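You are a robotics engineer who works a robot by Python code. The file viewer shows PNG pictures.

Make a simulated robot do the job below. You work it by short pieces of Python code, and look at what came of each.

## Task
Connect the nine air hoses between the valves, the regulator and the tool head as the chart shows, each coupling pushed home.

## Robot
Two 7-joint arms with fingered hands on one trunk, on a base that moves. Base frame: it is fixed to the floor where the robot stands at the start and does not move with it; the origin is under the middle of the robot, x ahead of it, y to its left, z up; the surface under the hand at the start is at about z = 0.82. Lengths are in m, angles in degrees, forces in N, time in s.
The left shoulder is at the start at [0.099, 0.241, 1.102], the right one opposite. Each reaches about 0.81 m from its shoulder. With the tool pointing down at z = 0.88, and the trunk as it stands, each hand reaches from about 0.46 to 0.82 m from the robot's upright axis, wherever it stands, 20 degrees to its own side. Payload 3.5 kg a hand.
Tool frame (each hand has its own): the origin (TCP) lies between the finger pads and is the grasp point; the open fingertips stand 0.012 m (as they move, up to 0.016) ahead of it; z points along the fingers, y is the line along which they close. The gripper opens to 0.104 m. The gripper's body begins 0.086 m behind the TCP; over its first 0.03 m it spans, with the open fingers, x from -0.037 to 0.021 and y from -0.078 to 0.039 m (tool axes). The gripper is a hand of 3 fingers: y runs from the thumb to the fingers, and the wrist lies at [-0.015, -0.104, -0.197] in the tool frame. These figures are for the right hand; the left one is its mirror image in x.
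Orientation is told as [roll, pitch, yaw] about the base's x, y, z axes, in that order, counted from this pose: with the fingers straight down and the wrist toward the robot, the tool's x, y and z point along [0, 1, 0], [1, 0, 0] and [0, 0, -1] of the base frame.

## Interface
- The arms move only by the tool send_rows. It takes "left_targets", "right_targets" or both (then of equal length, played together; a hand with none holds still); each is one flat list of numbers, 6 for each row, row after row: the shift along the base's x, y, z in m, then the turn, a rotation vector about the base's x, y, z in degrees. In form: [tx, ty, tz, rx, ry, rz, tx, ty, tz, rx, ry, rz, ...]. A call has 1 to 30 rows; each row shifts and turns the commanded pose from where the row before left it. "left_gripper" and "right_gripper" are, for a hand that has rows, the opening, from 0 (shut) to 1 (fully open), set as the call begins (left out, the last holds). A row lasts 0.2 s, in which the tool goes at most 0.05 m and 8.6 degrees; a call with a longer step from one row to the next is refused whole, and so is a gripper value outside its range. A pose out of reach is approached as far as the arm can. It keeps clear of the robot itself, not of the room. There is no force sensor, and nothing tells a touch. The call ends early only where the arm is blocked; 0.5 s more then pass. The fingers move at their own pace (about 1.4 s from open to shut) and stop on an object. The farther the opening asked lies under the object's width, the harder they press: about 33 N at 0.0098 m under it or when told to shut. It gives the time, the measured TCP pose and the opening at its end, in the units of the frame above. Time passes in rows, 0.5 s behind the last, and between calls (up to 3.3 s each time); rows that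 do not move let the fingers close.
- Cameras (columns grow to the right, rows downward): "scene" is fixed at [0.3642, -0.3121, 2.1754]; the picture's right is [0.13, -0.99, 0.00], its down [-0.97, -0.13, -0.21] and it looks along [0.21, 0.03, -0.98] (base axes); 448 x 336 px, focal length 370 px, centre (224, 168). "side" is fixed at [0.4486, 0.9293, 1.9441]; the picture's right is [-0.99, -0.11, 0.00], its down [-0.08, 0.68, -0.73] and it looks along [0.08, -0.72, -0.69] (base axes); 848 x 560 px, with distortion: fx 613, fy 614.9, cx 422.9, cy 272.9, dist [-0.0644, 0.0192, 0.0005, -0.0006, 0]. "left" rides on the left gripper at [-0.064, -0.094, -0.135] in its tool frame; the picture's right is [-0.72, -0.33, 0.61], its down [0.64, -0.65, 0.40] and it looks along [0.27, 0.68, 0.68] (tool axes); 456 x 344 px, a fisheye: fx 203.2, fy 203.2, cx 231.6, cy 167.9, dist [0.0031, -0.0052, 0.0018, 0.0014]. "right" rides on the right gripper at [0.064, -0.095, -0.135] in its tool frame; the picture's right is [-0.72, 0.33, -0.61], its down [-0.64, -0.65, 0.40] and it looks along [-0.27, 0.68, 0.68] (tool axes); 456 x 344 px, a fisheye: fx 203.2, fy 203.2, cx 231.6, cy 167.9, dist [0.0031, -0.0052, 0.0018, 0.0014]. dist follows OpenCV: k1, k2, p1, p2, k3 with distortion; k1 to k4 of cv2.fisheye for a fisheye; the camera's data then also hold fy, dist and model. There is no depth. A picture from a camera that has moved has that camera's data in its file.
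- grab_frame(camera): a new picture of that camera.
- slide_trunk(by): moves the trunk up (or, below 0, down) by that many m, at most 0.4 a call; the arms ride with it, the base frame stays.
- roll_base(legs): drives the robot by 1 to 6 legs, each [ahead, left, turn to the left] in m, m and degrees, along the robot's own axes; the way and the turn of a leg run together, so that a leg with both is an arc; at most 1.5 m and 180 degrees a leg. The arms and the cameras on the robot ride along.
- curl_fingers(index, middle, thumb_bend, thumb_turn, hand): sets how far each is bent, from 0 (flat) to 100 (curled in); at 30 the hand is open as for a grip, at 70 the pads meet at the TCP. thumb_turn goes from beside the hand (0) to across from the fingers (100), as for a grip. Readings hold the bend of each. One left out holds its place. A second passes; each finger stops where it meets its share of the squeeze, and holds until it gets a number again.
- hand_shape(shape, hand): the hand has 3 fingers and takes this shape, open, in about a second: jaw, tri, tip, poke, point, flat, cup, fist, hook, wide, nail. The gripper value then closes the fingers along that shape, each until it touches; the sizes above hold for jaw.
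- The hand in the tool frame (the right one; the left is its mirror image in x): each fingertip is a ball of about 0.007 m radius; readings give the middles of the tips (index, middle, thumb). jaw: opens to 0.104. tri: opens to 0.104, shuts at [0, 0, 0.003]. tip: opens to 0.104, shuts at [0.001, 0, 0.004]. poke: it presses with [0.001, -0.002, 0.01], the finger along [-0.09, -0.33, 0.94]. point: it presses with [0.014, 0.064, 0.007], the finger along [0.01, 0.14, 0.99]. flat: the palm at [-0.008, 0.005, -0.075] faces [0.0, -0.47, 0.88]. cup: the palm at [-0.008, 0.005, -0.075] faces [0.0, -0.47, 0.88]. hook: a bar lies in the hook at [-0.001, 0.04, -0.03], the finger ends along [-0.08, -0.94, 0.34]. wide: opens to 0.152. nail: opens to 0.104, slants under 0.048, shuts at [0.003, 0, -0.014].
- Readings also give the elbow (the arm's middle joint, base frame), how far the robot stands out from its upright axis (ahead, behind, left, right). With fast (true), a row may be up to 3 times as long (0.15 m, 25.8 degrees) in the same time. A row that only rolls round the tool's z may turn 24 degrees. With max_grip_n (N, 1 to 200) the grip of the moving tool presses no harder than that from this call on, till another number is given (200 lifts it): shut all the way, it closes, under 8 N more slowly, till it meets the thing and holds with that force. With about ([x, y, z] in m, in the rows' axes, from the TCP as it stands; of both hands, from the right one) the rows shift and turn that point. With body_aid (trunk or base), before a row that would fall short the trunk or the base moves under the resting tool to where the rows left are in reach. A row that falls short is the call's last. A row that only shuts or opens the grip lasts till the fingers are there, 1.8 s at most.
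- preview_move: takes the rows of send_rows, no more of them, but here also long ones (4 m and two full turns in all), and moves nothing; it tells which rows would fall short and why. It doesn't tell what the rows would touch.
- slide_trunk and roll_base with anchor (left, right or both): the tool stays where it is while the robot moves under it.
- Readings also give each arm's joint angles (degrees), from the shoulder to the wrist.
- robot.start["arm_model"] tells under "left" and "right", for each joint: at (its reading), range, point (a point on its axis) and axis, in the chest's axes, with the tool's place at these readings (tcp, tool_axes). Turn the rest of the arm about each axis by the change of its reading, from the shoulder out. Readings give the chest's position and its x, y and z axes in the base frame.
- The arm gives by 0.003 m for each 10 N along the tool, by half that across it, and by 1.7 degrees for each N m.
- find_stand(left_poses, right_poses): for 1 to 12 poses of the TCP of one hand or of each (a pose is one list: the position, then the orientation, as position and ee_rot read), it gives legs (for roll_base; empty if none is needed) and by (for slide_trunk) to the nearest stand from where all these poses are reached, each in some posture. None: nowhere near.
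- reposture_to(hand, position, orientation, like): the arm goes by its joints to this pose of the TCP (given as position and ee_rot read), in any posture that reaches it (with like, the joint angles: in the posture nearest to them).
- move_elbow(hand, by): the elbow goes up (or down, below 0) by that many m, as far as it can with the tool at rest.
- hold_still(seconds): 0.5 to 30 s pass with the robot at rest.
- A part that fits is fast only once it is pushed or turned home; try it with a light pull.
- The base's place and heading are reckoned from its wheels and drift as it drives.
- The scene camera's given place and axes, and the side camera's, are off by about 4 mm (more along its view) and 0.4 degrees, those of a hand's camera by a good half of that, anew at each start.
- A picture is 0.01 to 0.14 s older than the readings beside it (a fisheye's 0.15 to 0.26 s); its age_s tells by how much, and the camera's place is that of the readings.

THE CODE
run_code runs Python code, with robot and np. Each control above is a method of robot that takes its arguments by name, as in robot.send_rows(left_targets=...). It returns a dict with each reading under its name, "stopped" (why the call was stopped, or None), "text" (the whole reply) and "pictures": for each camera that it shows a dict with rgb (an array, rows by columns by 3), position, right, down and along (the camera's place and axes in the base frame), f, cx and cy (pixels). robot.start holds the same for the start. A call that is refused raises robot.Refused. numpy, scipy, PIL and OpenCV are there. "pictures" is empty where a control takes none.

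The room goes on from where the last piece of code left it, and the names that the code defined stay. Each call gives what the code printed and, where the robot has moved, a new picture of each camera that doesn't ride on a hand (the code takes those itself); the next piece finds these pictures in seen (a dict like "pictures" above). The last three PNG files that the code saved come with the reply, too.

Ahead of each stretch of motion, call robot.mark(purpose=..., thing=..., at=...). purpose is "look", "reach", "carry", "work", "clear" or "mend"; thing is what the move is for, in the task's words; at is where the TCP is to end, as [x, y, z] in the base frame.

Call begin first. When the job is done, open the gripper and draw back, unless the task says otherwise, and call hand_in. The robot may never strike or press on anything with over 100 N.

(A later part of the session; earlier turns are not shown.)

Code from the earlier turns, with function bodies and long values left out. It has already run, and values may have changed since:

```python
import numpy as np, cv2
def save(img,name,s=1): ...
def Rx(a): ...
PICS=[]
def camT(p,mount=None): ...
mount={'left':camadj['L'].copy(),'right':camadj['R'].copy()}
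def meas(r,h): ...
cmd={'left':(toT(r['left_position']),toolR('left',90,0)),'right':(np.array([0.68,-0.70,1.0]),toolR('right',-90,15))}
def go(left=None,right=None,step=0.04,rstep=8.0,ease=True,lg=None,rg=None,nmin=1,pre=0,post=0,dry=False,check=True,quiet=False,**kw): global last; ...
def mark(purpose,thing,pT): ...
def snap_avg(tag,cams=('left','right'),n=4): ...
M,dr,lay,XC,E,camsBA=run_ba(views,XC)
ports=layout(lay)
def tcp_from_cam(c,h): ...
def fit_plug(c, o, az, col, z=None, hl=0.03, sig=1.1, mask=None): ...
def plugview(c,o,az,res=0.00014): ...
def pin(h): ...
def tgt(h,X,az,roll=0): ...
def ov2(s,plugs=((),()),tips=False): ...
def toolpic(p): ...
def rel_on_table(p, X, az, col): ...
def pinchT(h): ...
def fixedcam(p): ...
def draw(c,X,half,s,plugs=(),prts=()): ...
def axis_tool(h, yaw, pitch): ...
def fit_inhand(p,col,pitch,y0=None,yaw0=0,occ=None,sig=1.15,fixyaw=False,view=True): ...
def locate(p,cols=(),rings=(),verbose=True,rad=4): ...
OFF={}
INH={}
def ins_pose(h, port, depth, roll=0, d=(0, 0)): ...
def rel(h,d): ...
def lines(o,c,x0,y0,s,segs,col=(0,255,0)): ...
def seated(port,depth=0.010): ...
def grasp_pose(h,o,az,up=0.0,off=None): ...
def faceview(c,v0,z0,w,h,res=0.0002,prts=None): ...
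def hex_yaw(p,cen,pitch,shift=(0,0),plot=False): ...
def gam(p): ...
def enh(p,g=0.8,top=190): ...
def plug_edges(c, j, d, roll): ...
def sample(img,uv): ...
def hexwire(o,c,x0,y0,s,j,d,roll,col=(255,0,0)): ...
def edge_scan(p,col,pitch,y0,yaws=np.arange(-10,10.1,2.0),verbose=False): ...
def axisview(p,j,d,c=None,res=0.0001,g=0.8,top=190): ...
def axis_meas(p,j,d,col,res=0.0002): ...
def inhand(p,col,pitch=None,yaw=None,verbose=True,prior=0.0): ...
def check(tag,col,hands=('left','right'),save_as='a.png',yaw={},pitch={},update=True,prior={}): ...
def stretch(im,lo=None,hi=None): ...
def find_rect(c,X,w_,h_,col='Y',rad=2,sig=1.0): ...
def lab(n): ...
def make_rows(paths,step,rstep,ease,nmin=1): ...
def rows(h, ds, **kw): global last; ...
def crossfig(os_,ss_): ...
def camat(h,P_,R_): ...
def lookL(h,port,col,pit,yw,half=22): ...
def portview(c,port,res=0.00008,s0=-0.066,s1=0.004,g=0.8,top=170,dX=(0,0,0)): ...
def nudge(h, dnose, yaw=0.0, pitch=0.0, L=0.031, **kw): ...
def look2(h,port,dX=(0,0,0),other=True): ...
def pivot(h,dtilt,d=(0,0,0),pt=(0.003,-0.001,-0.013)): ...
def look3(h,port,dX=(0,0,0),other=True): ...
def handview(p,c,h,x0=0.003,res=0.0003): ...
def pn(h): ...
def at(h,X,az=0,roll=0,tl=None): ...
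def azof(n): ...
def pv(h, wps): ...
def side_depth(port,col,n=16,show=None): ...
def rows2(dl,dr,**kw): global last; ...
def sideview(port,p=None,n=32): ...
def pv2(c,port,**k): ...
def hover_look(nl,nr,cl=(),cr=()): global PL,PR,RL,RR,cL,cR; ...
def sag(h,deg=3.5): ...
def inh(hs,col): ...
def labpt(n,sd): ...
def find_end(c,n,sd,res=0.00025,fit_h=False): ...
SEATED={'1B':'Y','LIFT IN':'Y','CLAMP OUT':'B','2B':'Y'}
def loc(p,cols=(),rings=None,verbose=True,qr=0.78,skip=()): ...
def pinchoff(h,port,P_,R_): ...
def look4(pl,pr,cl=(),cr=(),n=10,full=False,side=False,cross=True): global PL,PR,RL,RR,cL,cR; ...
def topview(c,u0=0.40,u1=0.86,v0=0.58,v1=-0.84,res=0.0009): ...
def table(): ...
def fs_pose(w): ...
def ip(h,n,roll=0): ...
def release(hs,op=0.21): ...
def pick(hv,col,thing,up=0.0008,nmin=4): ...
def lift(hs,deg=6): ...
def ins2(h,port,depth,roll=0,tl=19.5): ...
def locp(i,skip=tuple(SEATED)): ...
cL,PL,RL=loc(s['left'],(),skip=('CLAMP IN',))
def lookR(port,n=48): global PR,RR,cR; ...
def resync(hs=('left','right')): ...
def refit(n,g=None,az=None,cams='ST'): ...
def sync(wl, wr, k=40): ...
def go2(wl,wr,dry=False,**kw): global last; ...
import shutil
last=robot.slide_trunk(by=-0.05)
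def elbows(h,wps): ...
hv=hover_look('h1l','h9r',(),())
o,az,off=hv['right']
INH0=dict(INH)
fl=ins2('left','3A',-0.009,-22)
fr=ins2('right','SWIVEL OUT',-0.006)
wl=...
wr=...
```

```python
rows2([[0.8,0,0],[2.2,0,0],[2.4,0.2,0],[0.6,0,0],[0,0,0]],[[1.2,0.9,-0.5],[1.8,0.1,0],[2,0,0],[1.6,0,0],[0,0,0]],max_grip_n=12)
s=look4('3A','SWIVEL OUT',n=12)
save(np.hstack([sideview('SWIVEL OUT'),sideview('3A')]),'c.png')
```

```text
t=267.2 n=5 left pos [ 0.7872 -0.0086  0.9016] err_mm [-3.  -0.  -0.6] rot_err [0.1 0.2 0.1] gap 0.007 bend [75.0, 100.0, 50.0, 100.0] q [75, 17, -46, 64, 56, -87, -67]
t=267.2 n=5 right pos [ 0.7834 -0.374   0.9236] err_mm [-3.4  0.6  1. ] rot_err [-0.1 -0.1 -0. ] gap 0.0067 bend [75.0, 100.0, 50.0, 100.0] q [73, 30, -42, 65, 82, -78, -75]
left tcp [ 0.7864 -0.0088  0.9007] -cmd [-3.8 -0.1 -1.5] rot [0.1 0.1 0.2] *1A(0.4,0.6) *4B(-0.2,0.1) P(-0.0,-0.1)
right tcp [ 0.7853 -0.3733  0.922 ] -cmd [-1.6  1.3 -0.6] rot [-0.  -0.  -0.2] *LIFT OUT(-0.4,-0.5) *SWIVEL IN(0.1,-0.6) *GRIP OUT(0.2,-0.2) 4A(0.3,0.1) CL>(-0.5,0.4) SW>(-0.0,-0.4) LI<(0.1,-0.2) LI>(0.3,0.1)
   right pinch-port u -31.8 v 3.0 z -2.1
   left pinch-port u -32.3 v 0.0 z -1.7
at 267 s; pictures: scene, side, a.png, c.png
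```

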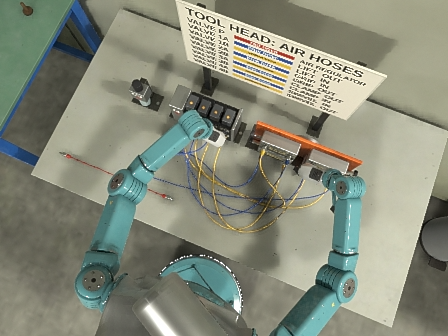

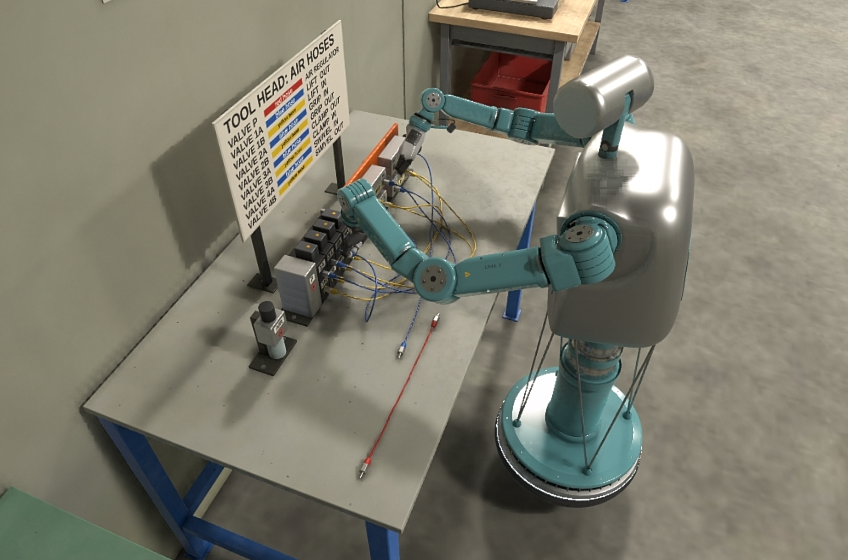

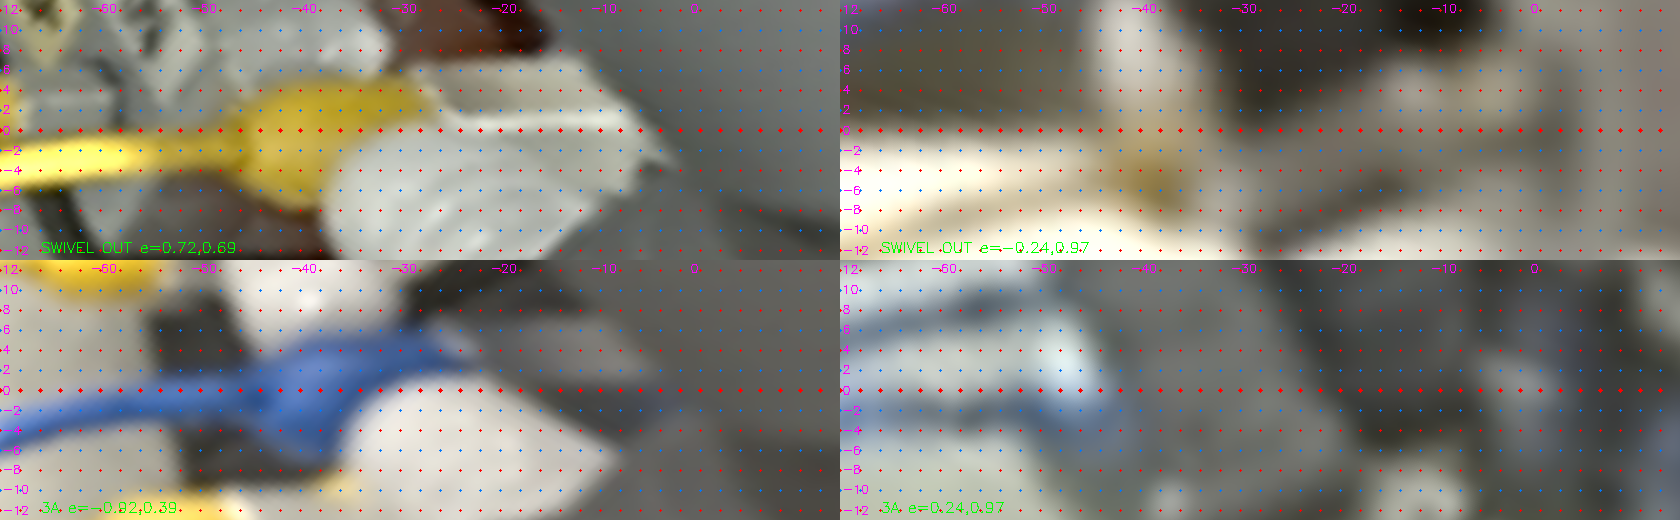

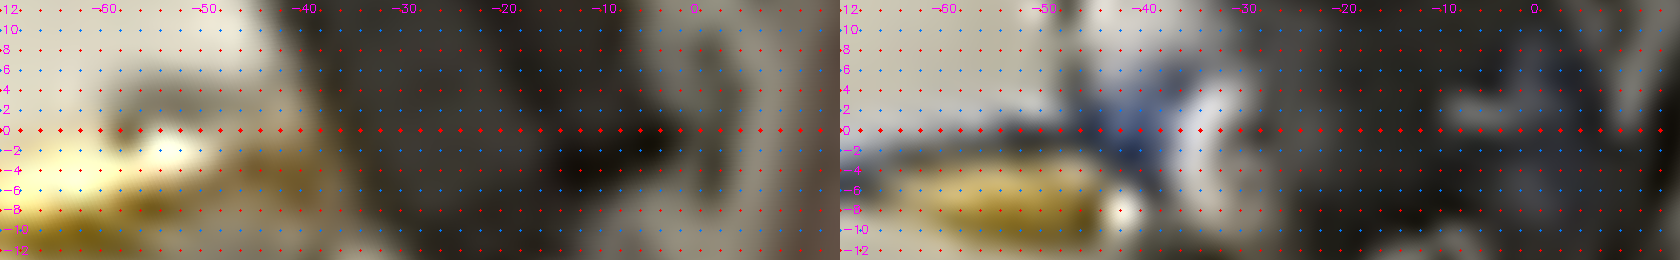

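```python
rows2([[0.8,0.2,0.7],[1,0.2,0.6],[1.0,0.2,0.4],[0,0,0]],[[0.8,-0.9,1.3],[1,-0.9,1.2],[1.2,-0.7,0.9],[0,0,0]],max_grip_n=12)
s=look4('3A','SWIVEL OUT',n=10)
```

```text
t=268.3 n=4 left pos [ 0.7892 -0.0073  0.9014] err_mm [-3.8  0.7 -2.5] rot_err [0.1 0.2 0.2] gap 0.0069 bend [75.0, 100.0, 50.0, 100.0] q [76, 17, -46, 63, 56, -87, -68]
t=268.3 n=4 right pos [ 0.7868 -0.3771  0.9246] err_mm [-3.1  0.1 -1.4] rot_err [-0.1  0.1  0.1] gap 0.0064 bend [75.0, 100.0, 50.0, 100.0] q [73, 29, -41, 64, 82, -78, -76]
left tcp [ 0.7888 -0.008   0.9014] -cmd [-4.2  0.  -2.5] rot [0.1 0.1 0.2] *4B(-0.1,0.6)
right tcp [ 0.7874 -0.3755  0.9239] -cmd [-2.5  1.6 -2.1] rot [ 0.   0.1 -0.1] *LIFT OUT(-0.5,-0.4) *SWIVEL IN(0.1,-0.7) 4A(0.3,0.1) CL>(-0.3,0.3) SW>(0.1,-0.4) LI<(0.1,-0.2)
   right pinch-port u -29.7 v 0.8 z -0.2
   left pinch-port u -29.9 v 0.8 z -1.0
at 268 s; pictures: scene, side, a.png
```

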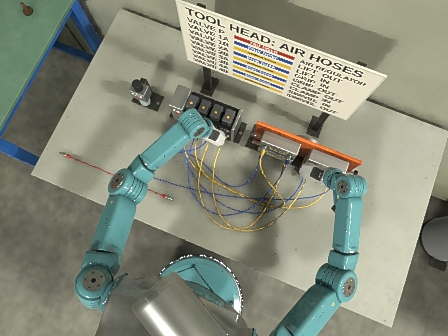

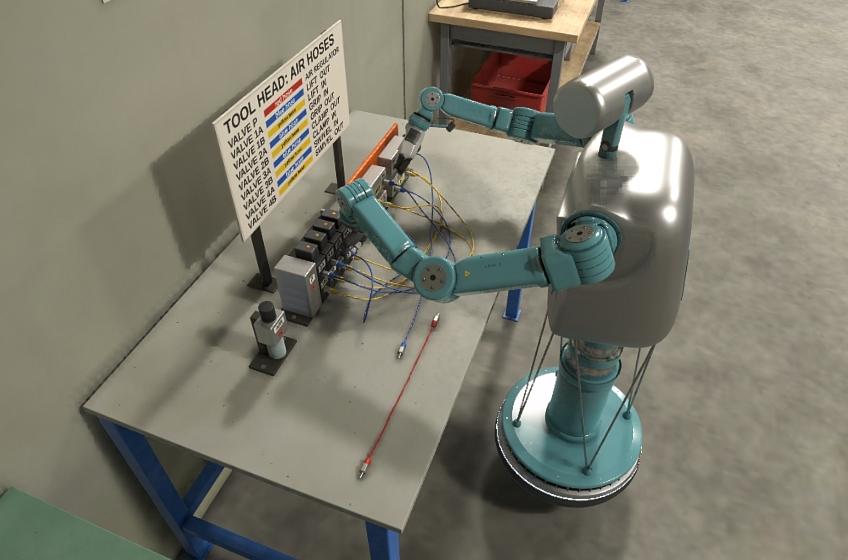

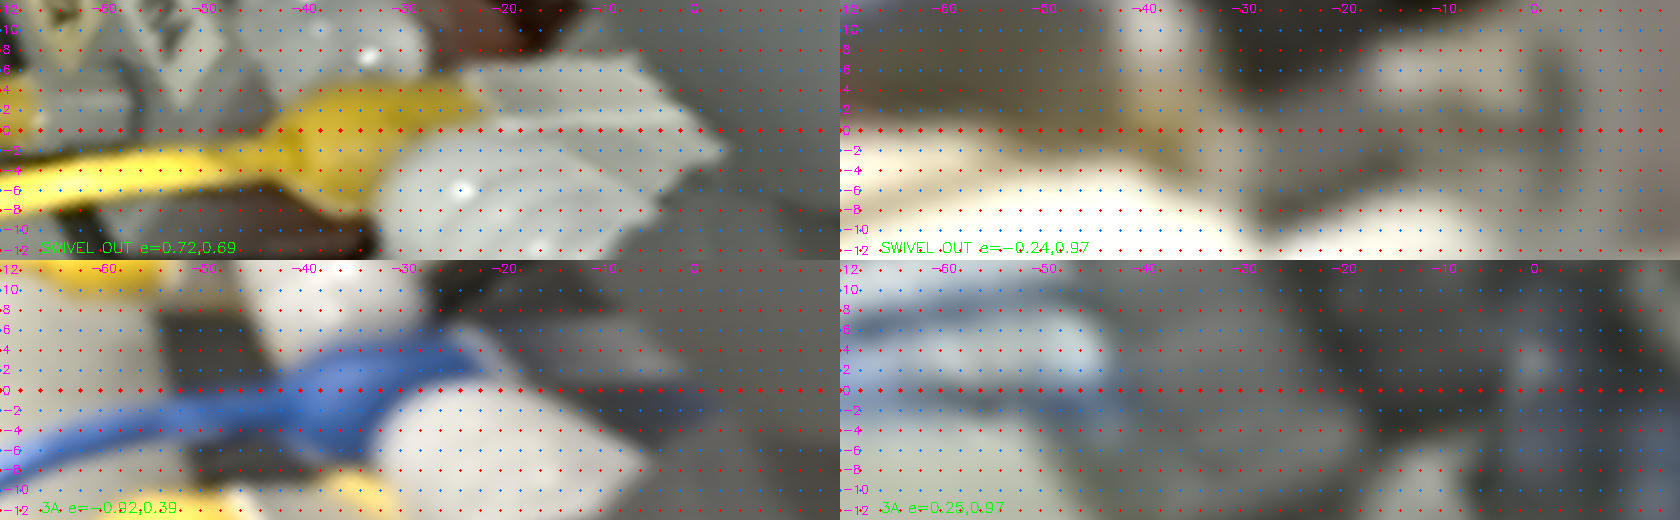

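```python
rows2([[1.5,-0.3,0.9],[3,0,0.4],[3,0.2,0],[3,0.3,0],[2.5,0.3,0],[0,0,0]],[[0.3,0,0.9],[0.3,0,0.7],[0,0,0],[0,0,0],[0,0,0],[0,0,0]],max_grip_n=24)
s=look4('3A','SWIVEL OUT',n=8); shutil.copy('a.png','b.png')
rows2([[-3,-0.5,0],[-2.5,-0.4,0],[0,0,0],[0,0,0],[0,0,0],[0,0,0],[0,0,0]],[[0,0,0],[1.5,0,0.3],[3,-0.2,0],[3,-0.3,0],[3,-0.3,0],[2,-0.3,0],[0,0,0]],max_grip_n=24)
s=look4('3A','SWIVEL OUT',n=8)
```

```text
t=269.8 n=6 left pos [ 0.7966 -0.0085  0.903 ] err_mm [-9.4 -1.  -2.2] rot_err [ 0.1  0.6 -0.2] gap 0.0064 bend [75.0, 100.0, 50.0, 100.0] q [77, 15, -46, 58, 57, -86, -71]
t=269.8 n=6 right pos [ 0.7866 -0.377   0.9263] err_mm [-3.9  0.1 -1.3] rot_err [-0.1  0.1  0.2] gap 0.0055 bend [74.0, 100.0, 50.0, 100.0] q [74, 29, -41, 63, 82, -79, -76]
left tcp [ 0.7963 -0.009   0.902 ] -cmd [-9.6 -1.4 -3.2] rot [ 0.1  0.5 -0.1] *1A(0.2,0.5) *4B(-0.4,0.5) P(0.0,-0.1)
right tcp [ 0.7881 -0.3761  0.9248] -cmd [-2.4  1.  -2.8] rot [-0.1  0.1  0.1] *LIFT OUT(-0.3,-0.4) *SWIVEL IN(-0.0,-0.6) *GRIP OUT(0.5,0.0) CL>(-0.2,0.6) SW>(0.0,-0.3) LI<(0.4,-0.1)
   right pinch-port u -29.0 v 0.1 z 0.7
   left pinch-port u -22.3 v -0.1 z -0.4
t=271.4 n=7 left pos [ 0.7964 -0.0082  0.9035] err_mm [-4.   0.2 -1.7] rot_err [ 0.1  0.3 -0. ] gap 0.0064 bend [75.0, 100.0, 50.0, 100.0] q [77, 15, -46, 59, 57, -86, -70]
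t=271.4 n=7 right pos [ 0.7939 -0.3758  0.9265] err_mm [-9.1  2.5 -1.4] rot_err [-0.1  0.3  0.4] gap 0.0055 bend [74.0, 100.0, 50.0, 100.0] q [75, 27, -42, 59, 82, -79, -78]
left tcp [ 0.7964 -0.0087  0.9023] -cmd [-4.1 -0.3 -2.9] rot [0.1 0.2 0. ] *4B(-0.2,0.3) P(0.0,-0.0)
right tcp [ 0.7953 -0.3751  0.9252] -cmd [-7.6  3.1 -2.7] rot [-0.1  0.4  0.3] *LIFT OUT(-0.4,-0.5) *SWIVEL IN(-0.1,-0.7) *GRIP OUT(0.4,-0.2) GR<(-0.0,0.3) CL>(-0.0,0.3) SW>(-0.0,-0.3) LI<(0.2,-0.2) LI>(0.0,0.1)
   right pinch-port u -21.7 v 1.1 z 1.2
   left pinch-port u -22.3 v 0.1 z -0.1
at 271 s; pictures: scene, side, b.png, a.png
```

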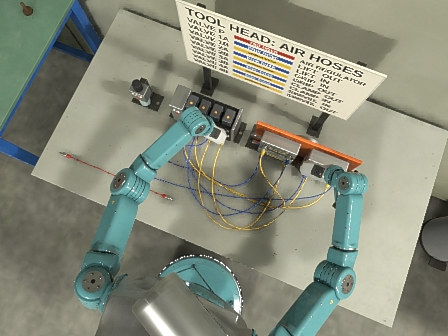

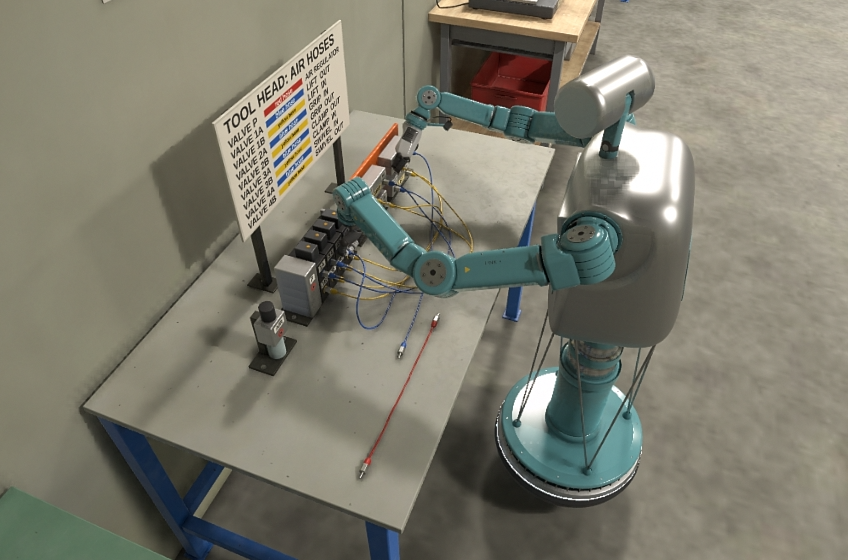

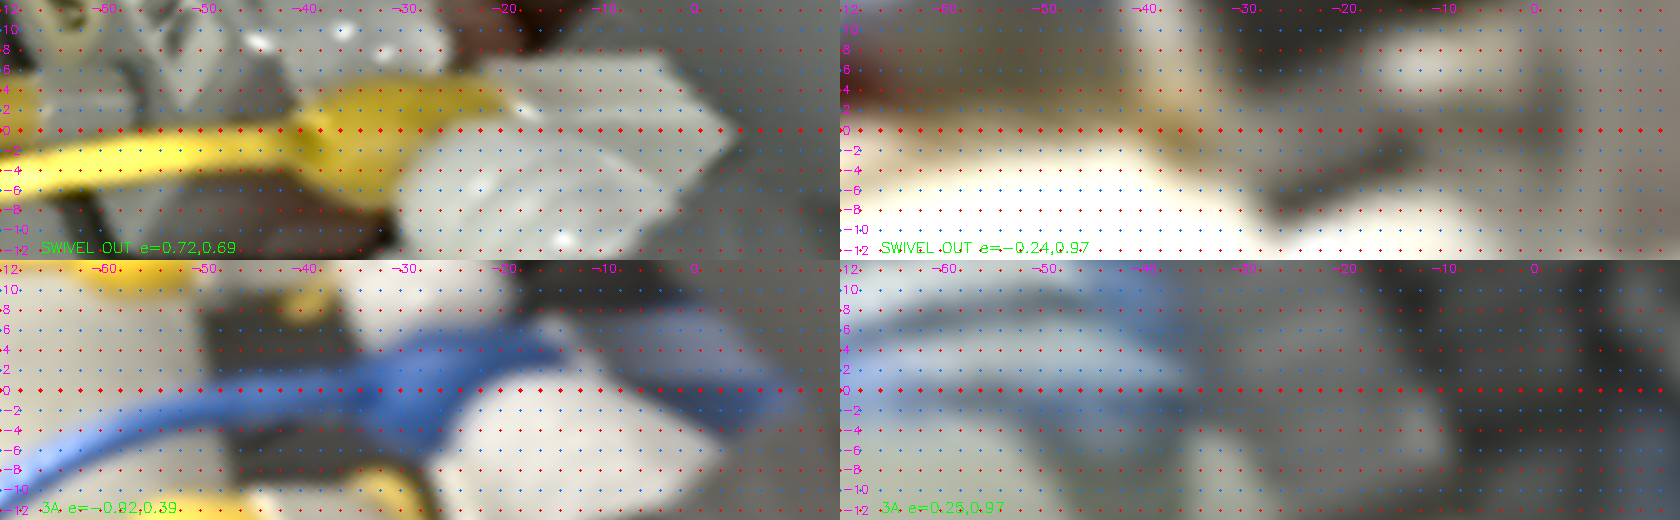

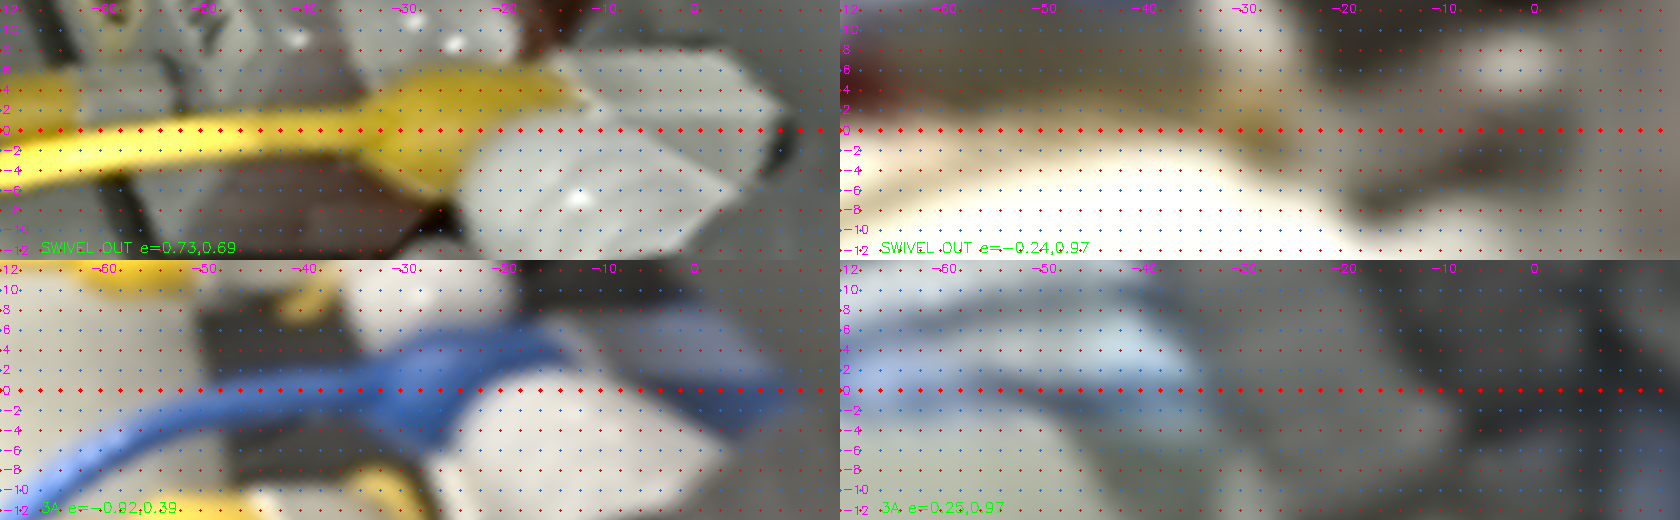

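```python
rows2([[-1.8,-0.2,-0.3],[-2,-0.2,-0.3],[-2,-0.2,-0.2],[0,0,0]],[[-3.5,0.7,-0.4],[-3.5,0.7,-0.3],[-2.8,0.4,0],[0,0,0]],max_grip_n=12)
s=look4('3A','SWIVEL OUT',n=8,full=True)
st=table(); cS=fixedcam(st['side']); cT=fixedcam(st['scene'])
refit('h5l')
```

```text
t=272.7 n=4 left pos [ 0.7947 -0.009   0.9046] err_mm [-0.   0.   0.2] rot_err [0.2 0.  0.3] gap 0.0059 bend [74.0, 100.0, 50.0, 100.0] q [76, 16, -46, 61, 56, -86, -69]
t=272.7 n=4 right pos [ 0.7934 -0.3776  0.9272] err_mm [ 0.3 -1.2  0. ] rot_err [-0.1  0.2 -0.1] gap 0.0047 bend [74.0, 100.0, 50.0, 100.0] q [74, 28, -41, 62, 82, -79, -77]
left tcp [ 0.7949 -0.0079  0.9026] -cmd [ 0.2  1.1 -1.8] rot [0.2 0.  0.3] *1A(0.1,0.8) *4B(-0.2,0.7) P(0.1,-0.1)
right tcp [ 0.7944 -0.3763  0.9251] -cmd [ 1.3  0.1 -2.1] rot [-0.1  0.2 -0.2] *LIFT OUT(-0.4,-0.5) *SWIVEL IN(-0.2,-0.7) *GRIP OUT(0.3,-0.2) GR<(-0.0,0.2) CL>(-0.2,0.5) SW>(-0.2,-0.3) LI<(0.3,-0.3) LI>(0.2,0.0)
   right pinch-port u -22.7 v -0.0 z 1.0
   left pinch-port u -23.8 v 0.8 z 0.2
h5l [0.5718 0.1552 0.8258] [(array([0.5719, 0.1547, 0.8258]), np.float64(94.9), np.float64(0.99)), (array([0.5507, 0.1206, 0.8258]), np.float64(110.5), np.float64(0.27))]
at 273 s; pictures: scene, side, b.png, a.png, c.png
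```

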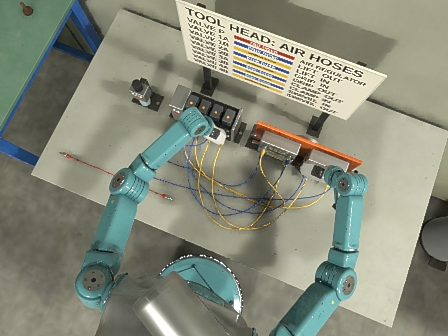

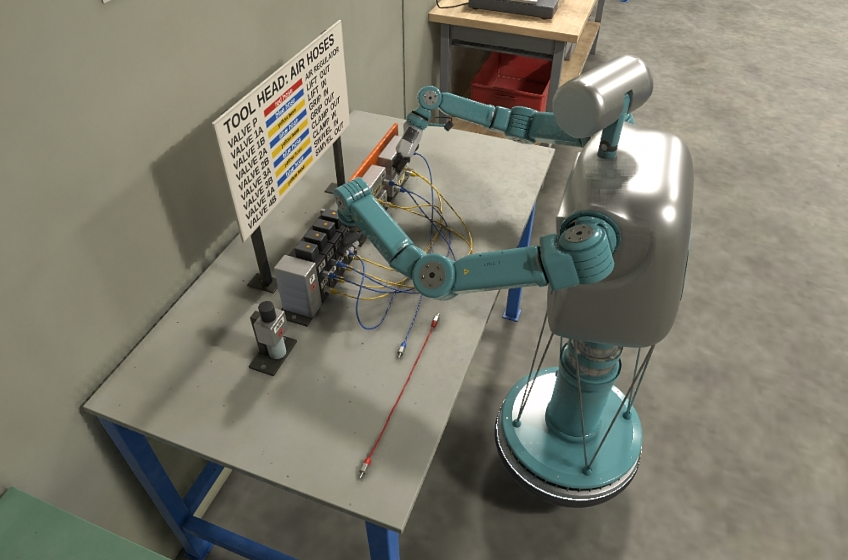

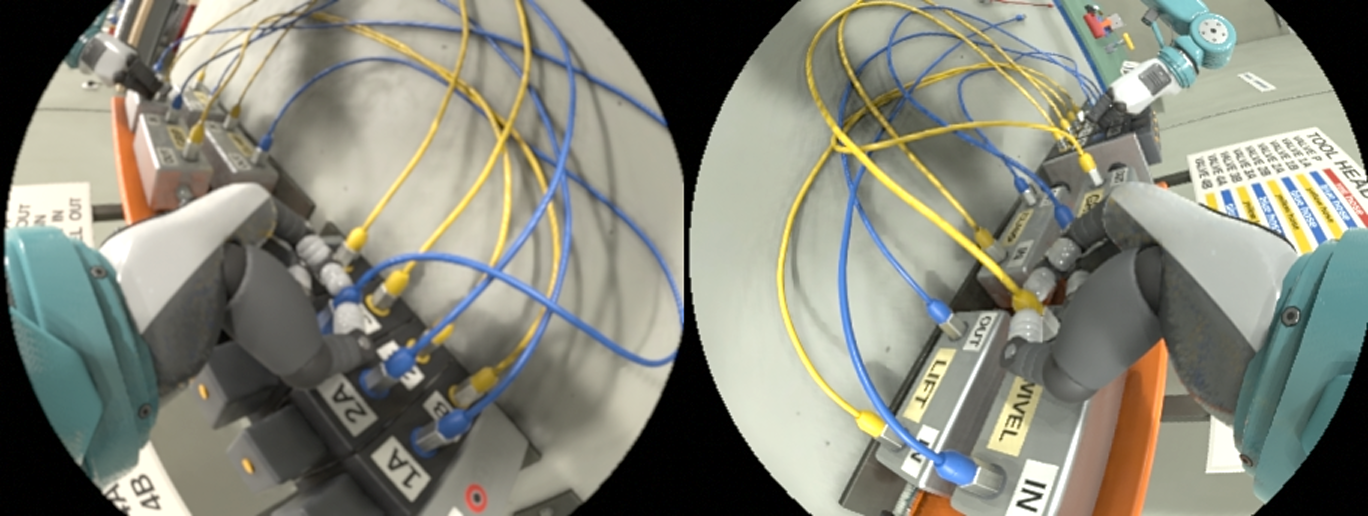

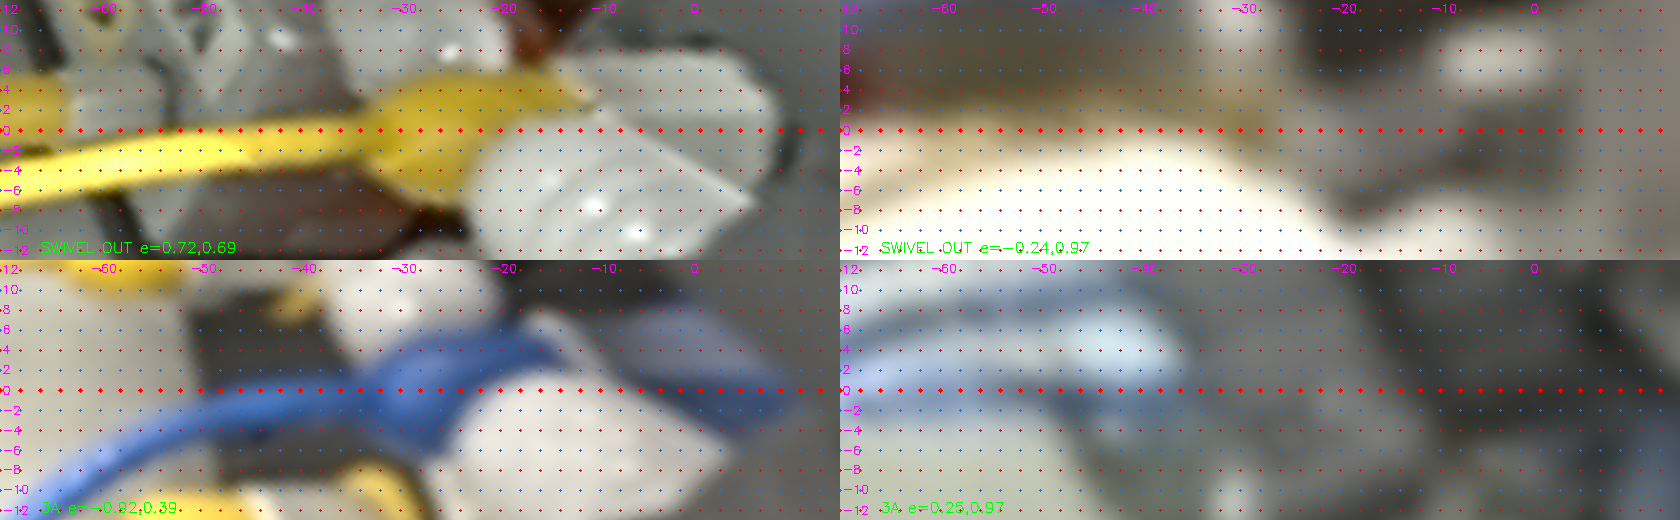

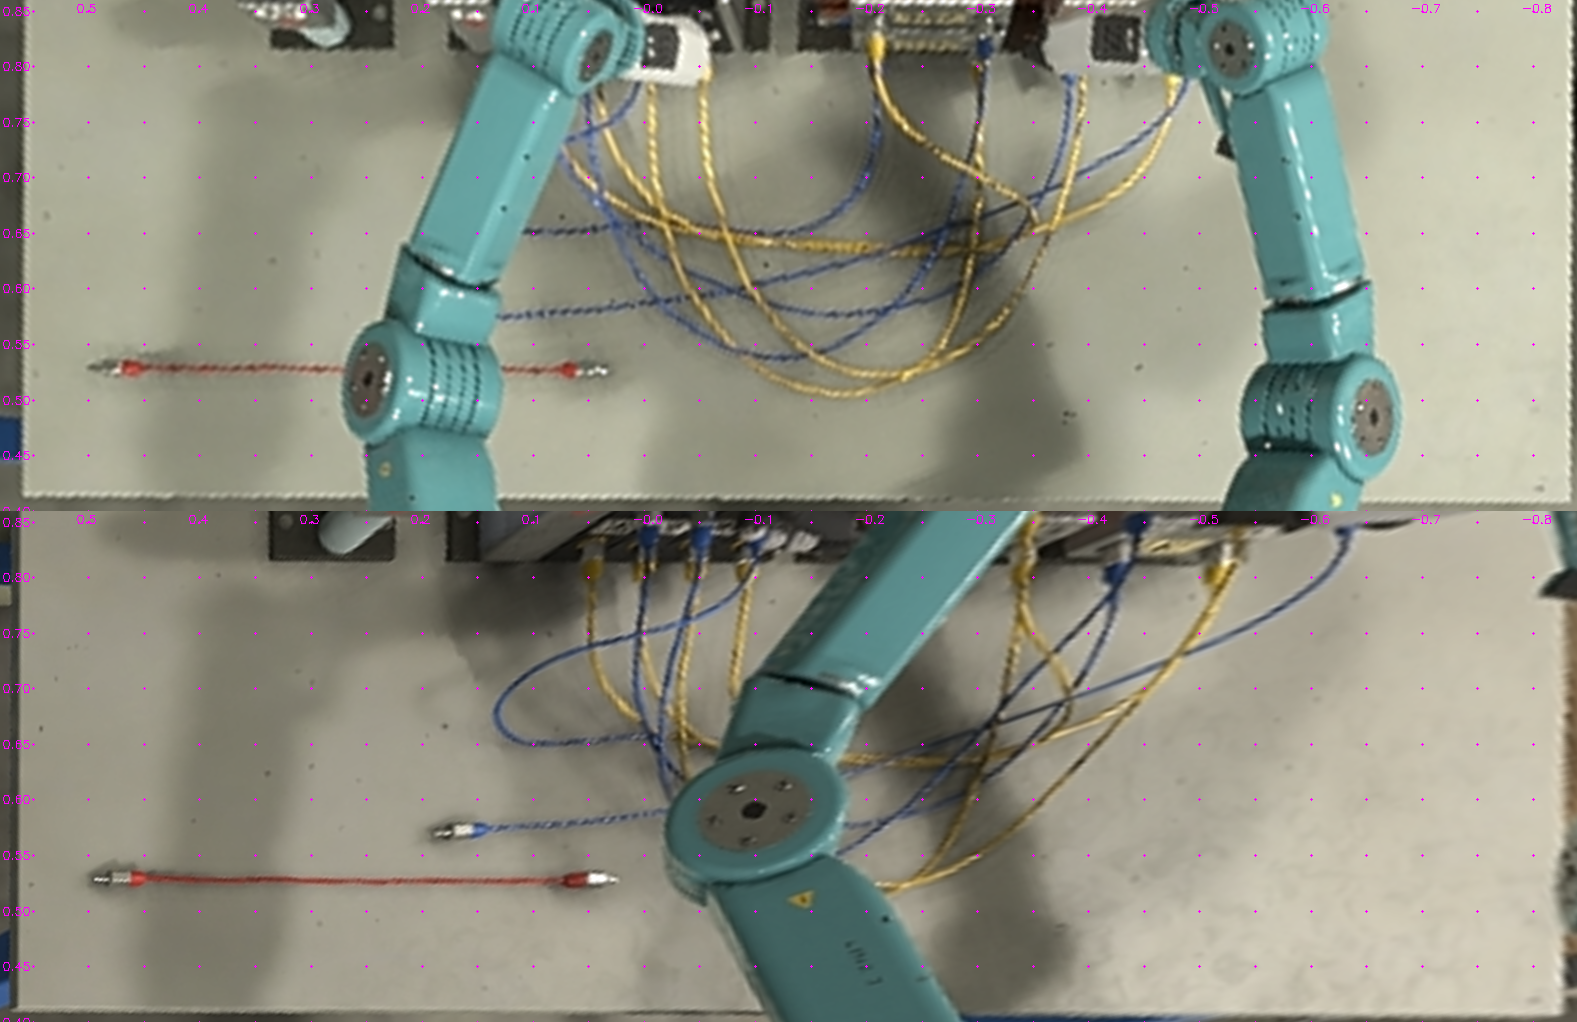

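```python
SEATED['3A']='B'; SEATED['SWIVEL OUT']='Y'
release(['left','right'],0.19)
pl=cmd['left']; pr=cmd['right']
gl=grasp_pose('left',XC['h5l'],azof('h5l'),up=0.03)
wl=[(pl[0]+[-0.012,-0.008,0.026],pl[1]),at('left',(0.71,0.01,0.975),18,-14,tl=21),at('left',(0.615,0.11,0.93),62,-4),gl]
wr=[(pr[0]+[-0.012,0,0.02],pr[1]),(pr[0]+[-0.035,0.01,0.035],pr[1]),(pr[0]+[-0.055,0.025,0.04],pr[1]),(pr[0]+[-0.06,0.03,0.04],pr[1])]
elbows('left',wl)
mark('reach','blue hose plug for 4A',gl[0])
go2(wl,wr,left_gripper=0.21)
hv=hover_look('h5l',None,('h6r',),())
save(np.hstack([side_depth('3A','B'),side_depth('SWIVEL OUT','Y'),side_depth('4B','Y')]),'c.png')
```

```text
t=273.9 n=3 left pos [ 0.7942 -0.0078  0.911 ] err_mm [-2.   1.2 -0.4] rot_err [0.1 0.  0.2] gap 0.0209 bend [72.0, 95.0, 50.0, 100.0] q [77, 16, -46, 62, 57, -87, -69]
t=273.9 n=3 right pos [ 0.7924 -0.3771  0.9337] err_mm [-2.3 -0.7 -0.5] rot_err [-0.1  0.1 -0.1] gap 0.0201 bend [72.0, 96.0, 50.0, 100.0] q [75, 28, -41, 62, 82, -79, -76]
left [ 78.  17. -45.  66.  57. -91. -65.] err 0.0000 elbow [0.5   0.134 1.061] wrist [0.733 0.008 1.153]
left [ 68.  29. -37.  97.  56. -96. -38.] err 0.0000 elbow [0.461 0.198 1.026] wrist [0.646 0.049 1.174]
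left [ 38.  48. -24. 131.  36. -95.   7.] err 0.0000 elbow [0.342 0.284 0.98 ] wrist [0.509 0.104 1.114]
left [  20.   47.  -24.  134.    9. -100.   34.] err 0.0000 elbow [0.283 0.28  0.945] wrist [0.473 0.093 1.031]
18 rows every row is in reach | max [(np.float64(0.029), np.float64(6.5)), (np.float64(0.016), np.float64(0.0))]
t=277.9 n=18 left pos [0.5695 0.1651 0.8436] err_mm [-1.6  0.5  0. ] rot_err [0.2 0.4 0.1] gap 0.0217 bend [72.0, 93.0, 50.0, 100.0] q [20, 47, -24, 134, 8, -101, 34]
t=277.9 n=18 right pos [ 0.7343 -0.3459  0.9751] err_mm [-0.4  0.5  0.9] rot_err [-0.1  0.1 -0.1] gap 0.0205 bend [72.0, 93.0, 50.0, 100.0] q [72, 35, -41, 86, 82, -81, -58]
left tcp [0.5695 0.161  0.8431] -cmd [-1.5 -3.6 -0.5] rot [0.2 0.3 0. ] P(-0.1,-0.3)
right tcp [ 0.7345 -0.346   0.9738] -cmd [-0.2  0.4 -0.4] rot [-0.1  0.1 -0.1] *SWIVEL IN(-0.1,-0.4) *CLAMP IN(0.7,0.1) *GRIP IN(0.1,0.2) *SWIVEL OUT(0.2,-1.3) SW<(-0.6,-0.1) LI<(0.1,0.1) LI>(0.2,0.1)
h5l [0.573  0.154  0.8258] moved [ 1.1 -0.7  0. ] az 92.4 q 0.96
3A side depth 13.4 res 0.28 q 0.53
SWIVEL OUT side depth 12.6 res 0.65 q 0.46
4B side depth 12.4 res 0.33 q 0.13
at 278 s; pictures: scene, side, b.png, a.png, c.png
```

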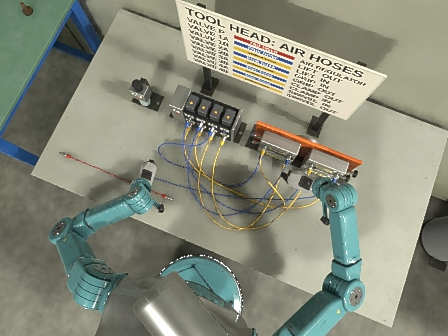

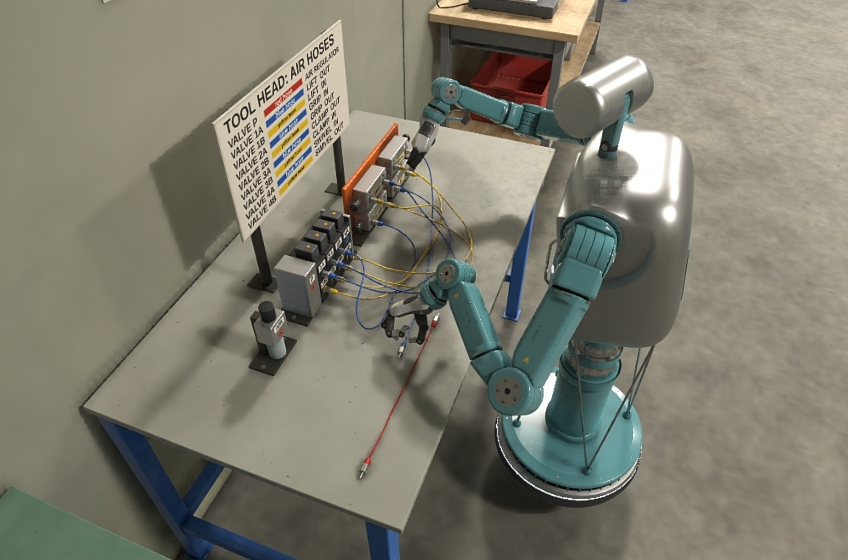

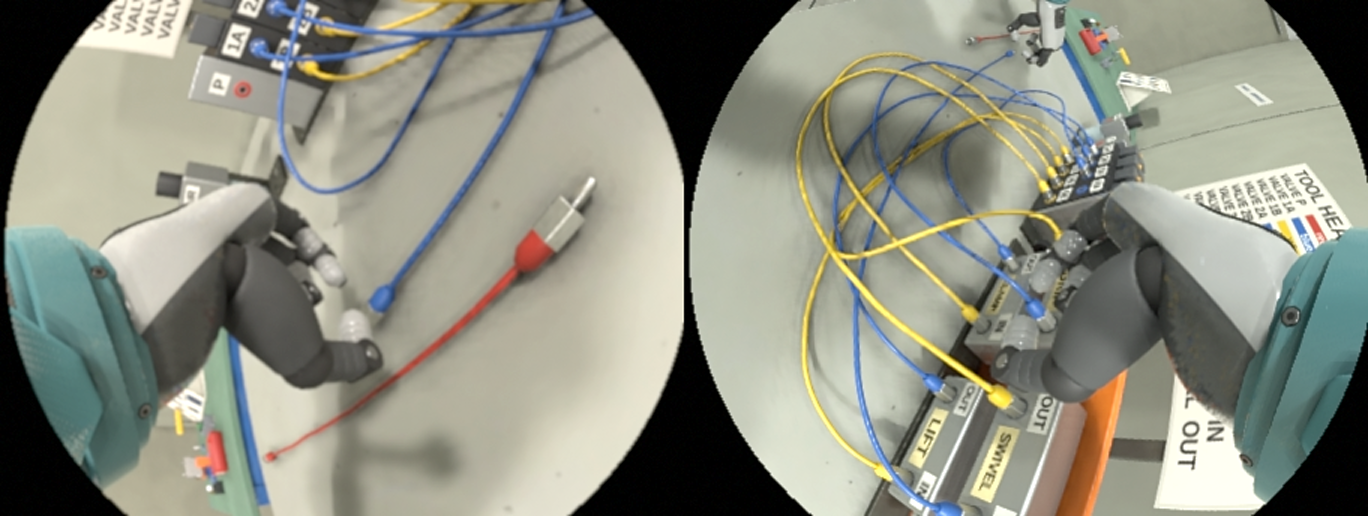

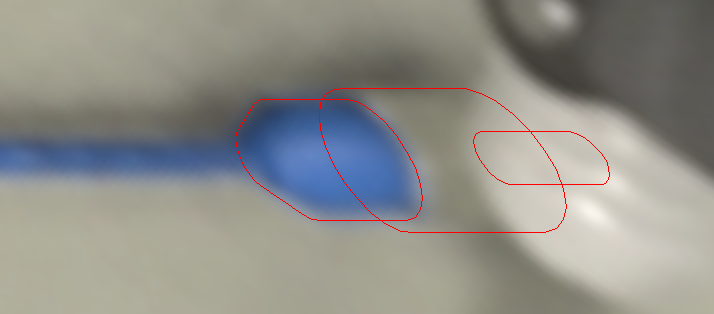

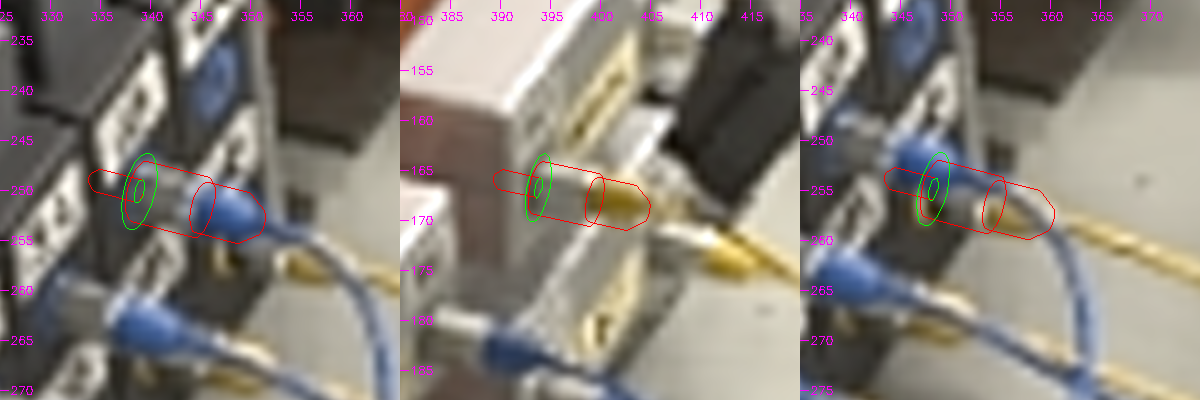

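```python
hv=hover_look('h5l',None,('h6r',),())
p=PICS[-2]; print(p['name'],tcp_from_cam(camT(p,mount['left']),'left')[0],meas(p['read'],'left')[0],cmd['left'][0])
print(fit_plug(cL,XC['h6r'],-90,'R'),XC['h6r'])
```

```text
left tcp [0.5695 0.161  0.8431] -cmd [-1.5 -3.6 -0.5] rot [0.2 0.3 0. ] P(-0.1,-0.3)
right tcp [ 0.7345 -0.346   0.9738] -cmd [-0.2  0.4 -0.4] rot [-0.1  0.1 -0.1] *SWIVEL IN(-0.1,-0.4) *CLAMP IN(0.6,0.1) *GRIP IN(0.1,0.2) *SWIVEL OUT(0.2,-1.3) SW<(-0.6,-0.1) LI<(0.1,0.1) LI>(0.2,0.1)
h5l [0.573  0.1542 0.8258] moved [ 1.  -0.5  0. ] az 92.7 q 0.96
left [0.5686 0.162  0.842 ] [0.5695 0.1651 0.8436] [0.5711 0.1645 0.8436]
(array([0.5282, 0.0652, 0.8257]), np.float64(-87.33188642233426), np.float64(0.9292925674670032)) [0.527  0.0658 0.8257]
at 278 s; pictures: b.png, a.png
```

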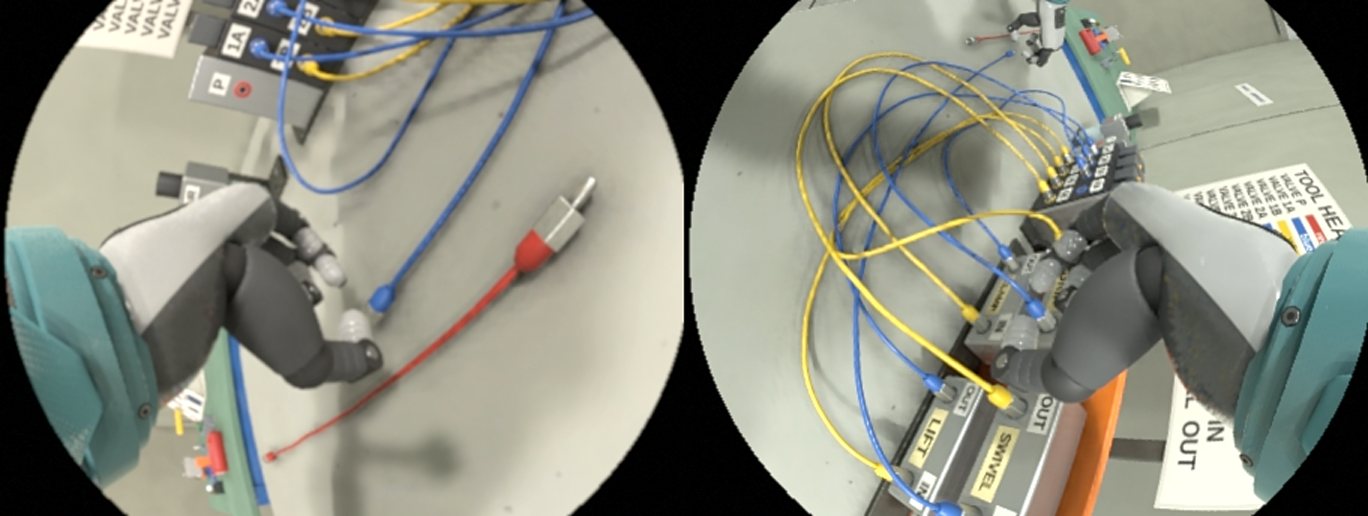

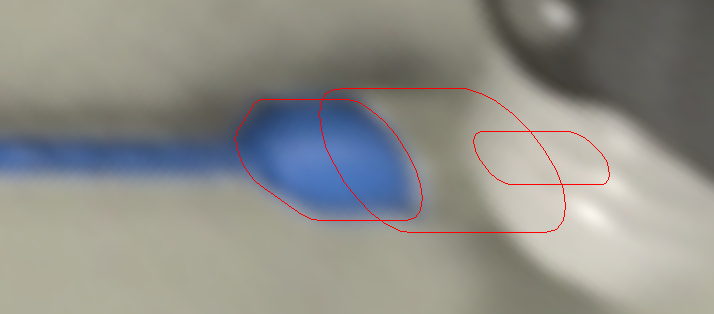

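```python
o,az,off=hv['left']; hv['left']=(o+[-0.0003,0.0003,0],93.6,np.array([off[0],-0.0024,off[2]]))
pick(hv,'B','blue hose plug for 4A')
```

```text
t=279.7 n=0 left pos [0.5715 0.1666 0.8176] err_mm [-2.1 -0.1  3. ] rot_err [0.2 0.  0. ] gap 0.0107 bend [74.0, 93.0, 50.0, 100.0] q [17, 47, -26, 130, 6, -94, 35]
   tips [[-0.0039, 0.0107, -0.013], [0.0091, -0.0043, -0.0471], [-0.0025, -0.0138, -0.0136]]
   left off [-1.4  0.  -0.8] y0 -1.4 | hose t 0.7 1.0 sil -7.8 (0.12) | yaw hose 2.9 long 1.8 -> 1.5 q 0.95
left [ 0.0007 -0.0013 -0.013 ] [0.9202 0.0255 0.3906] [[-0.0039, 0.0107, -0.013], [0.0091, -0.0043, -0.0471], [-0.0025, -0.0138, -0.0136]]
at 280 s; pictures: scene, side, c.png
```

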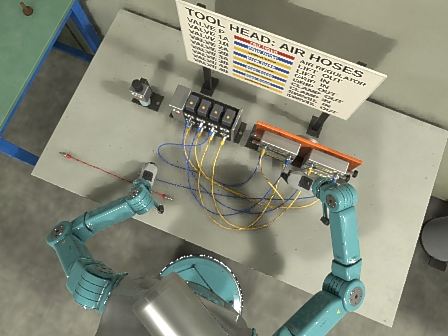

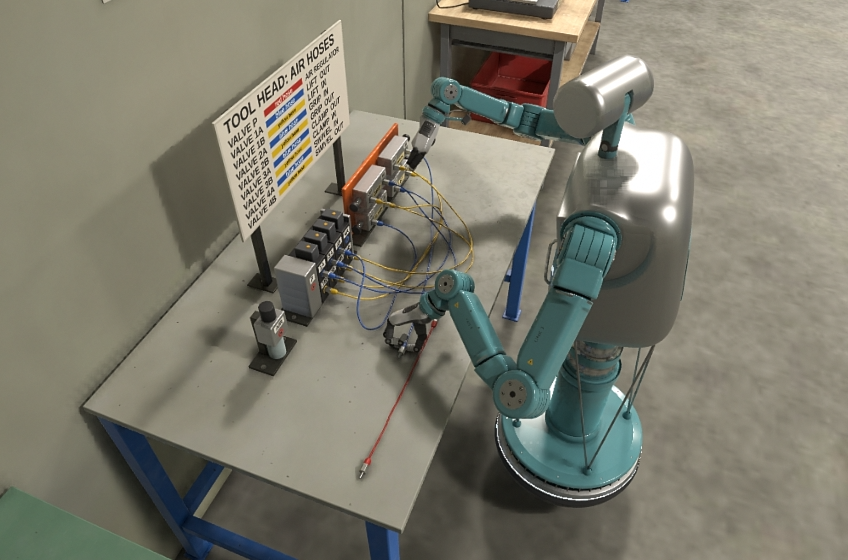

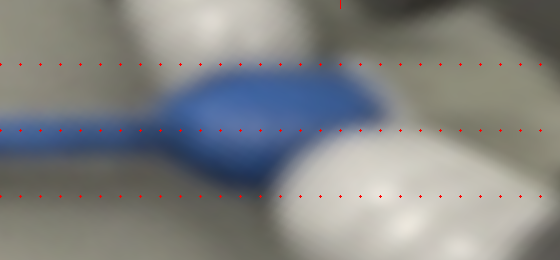

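```python
mark('carry','blue hose plug to 4A',ports['4A']+[-0.035,0,-0.01])
rows2([[0,-1,6],[0,-2,8],[1,-3,8]],None,max_grip_n=9)
assert last['left_finger_gap']>0.005
sag('left',8)
OFF['left']=np.array([-0.003,0.0008,-0.0018])
fl=ins2('left','4A',-0.007,-22)
wl=[at('left',(0.585,0.125,0.885),86),at('left',(0.615,0.06,0.935),62,-4),at('left',(0.66,-0.015,0.95),28,-14,tl=21),at('left',(0.715,-0.052,0.935),4,-21,tl=20)]
go(left=wl,max_grip_n=13,step=0.03)
s=snap_avg('chk',('left','right'),n=6); save(np.hstack([enh(s['left'])['rgb'],enh(s['right'])['rgb']]),'b.png',1.8)
st=table()
```

```text
t=281.0 n=3 left pos [0.5717 0.1599 0.8368] err_mm [-2.8 -0.9  0.2] rot_err [0.1 0.3 0. ] gap 0.0091 bend [74.0, 99.0, 50.0, 100.0] q [20, 46, -25, 133, 8, -99, 33]
left plug el 3.6 az -1.2
t=284.5 n=15 left pos [ 0.7201 -0.0496  0.9242] err_mm [-2.3 -0.8 -0.3] rot_err [0.1 0.1 0. ] gap 0.0068 bend [75.0, 100.0, 50.0, 100.0] q [70, 20, -45, 88, 54, -95, -48]
at 285 s; pictures: scene, side, b.png, c.png
```

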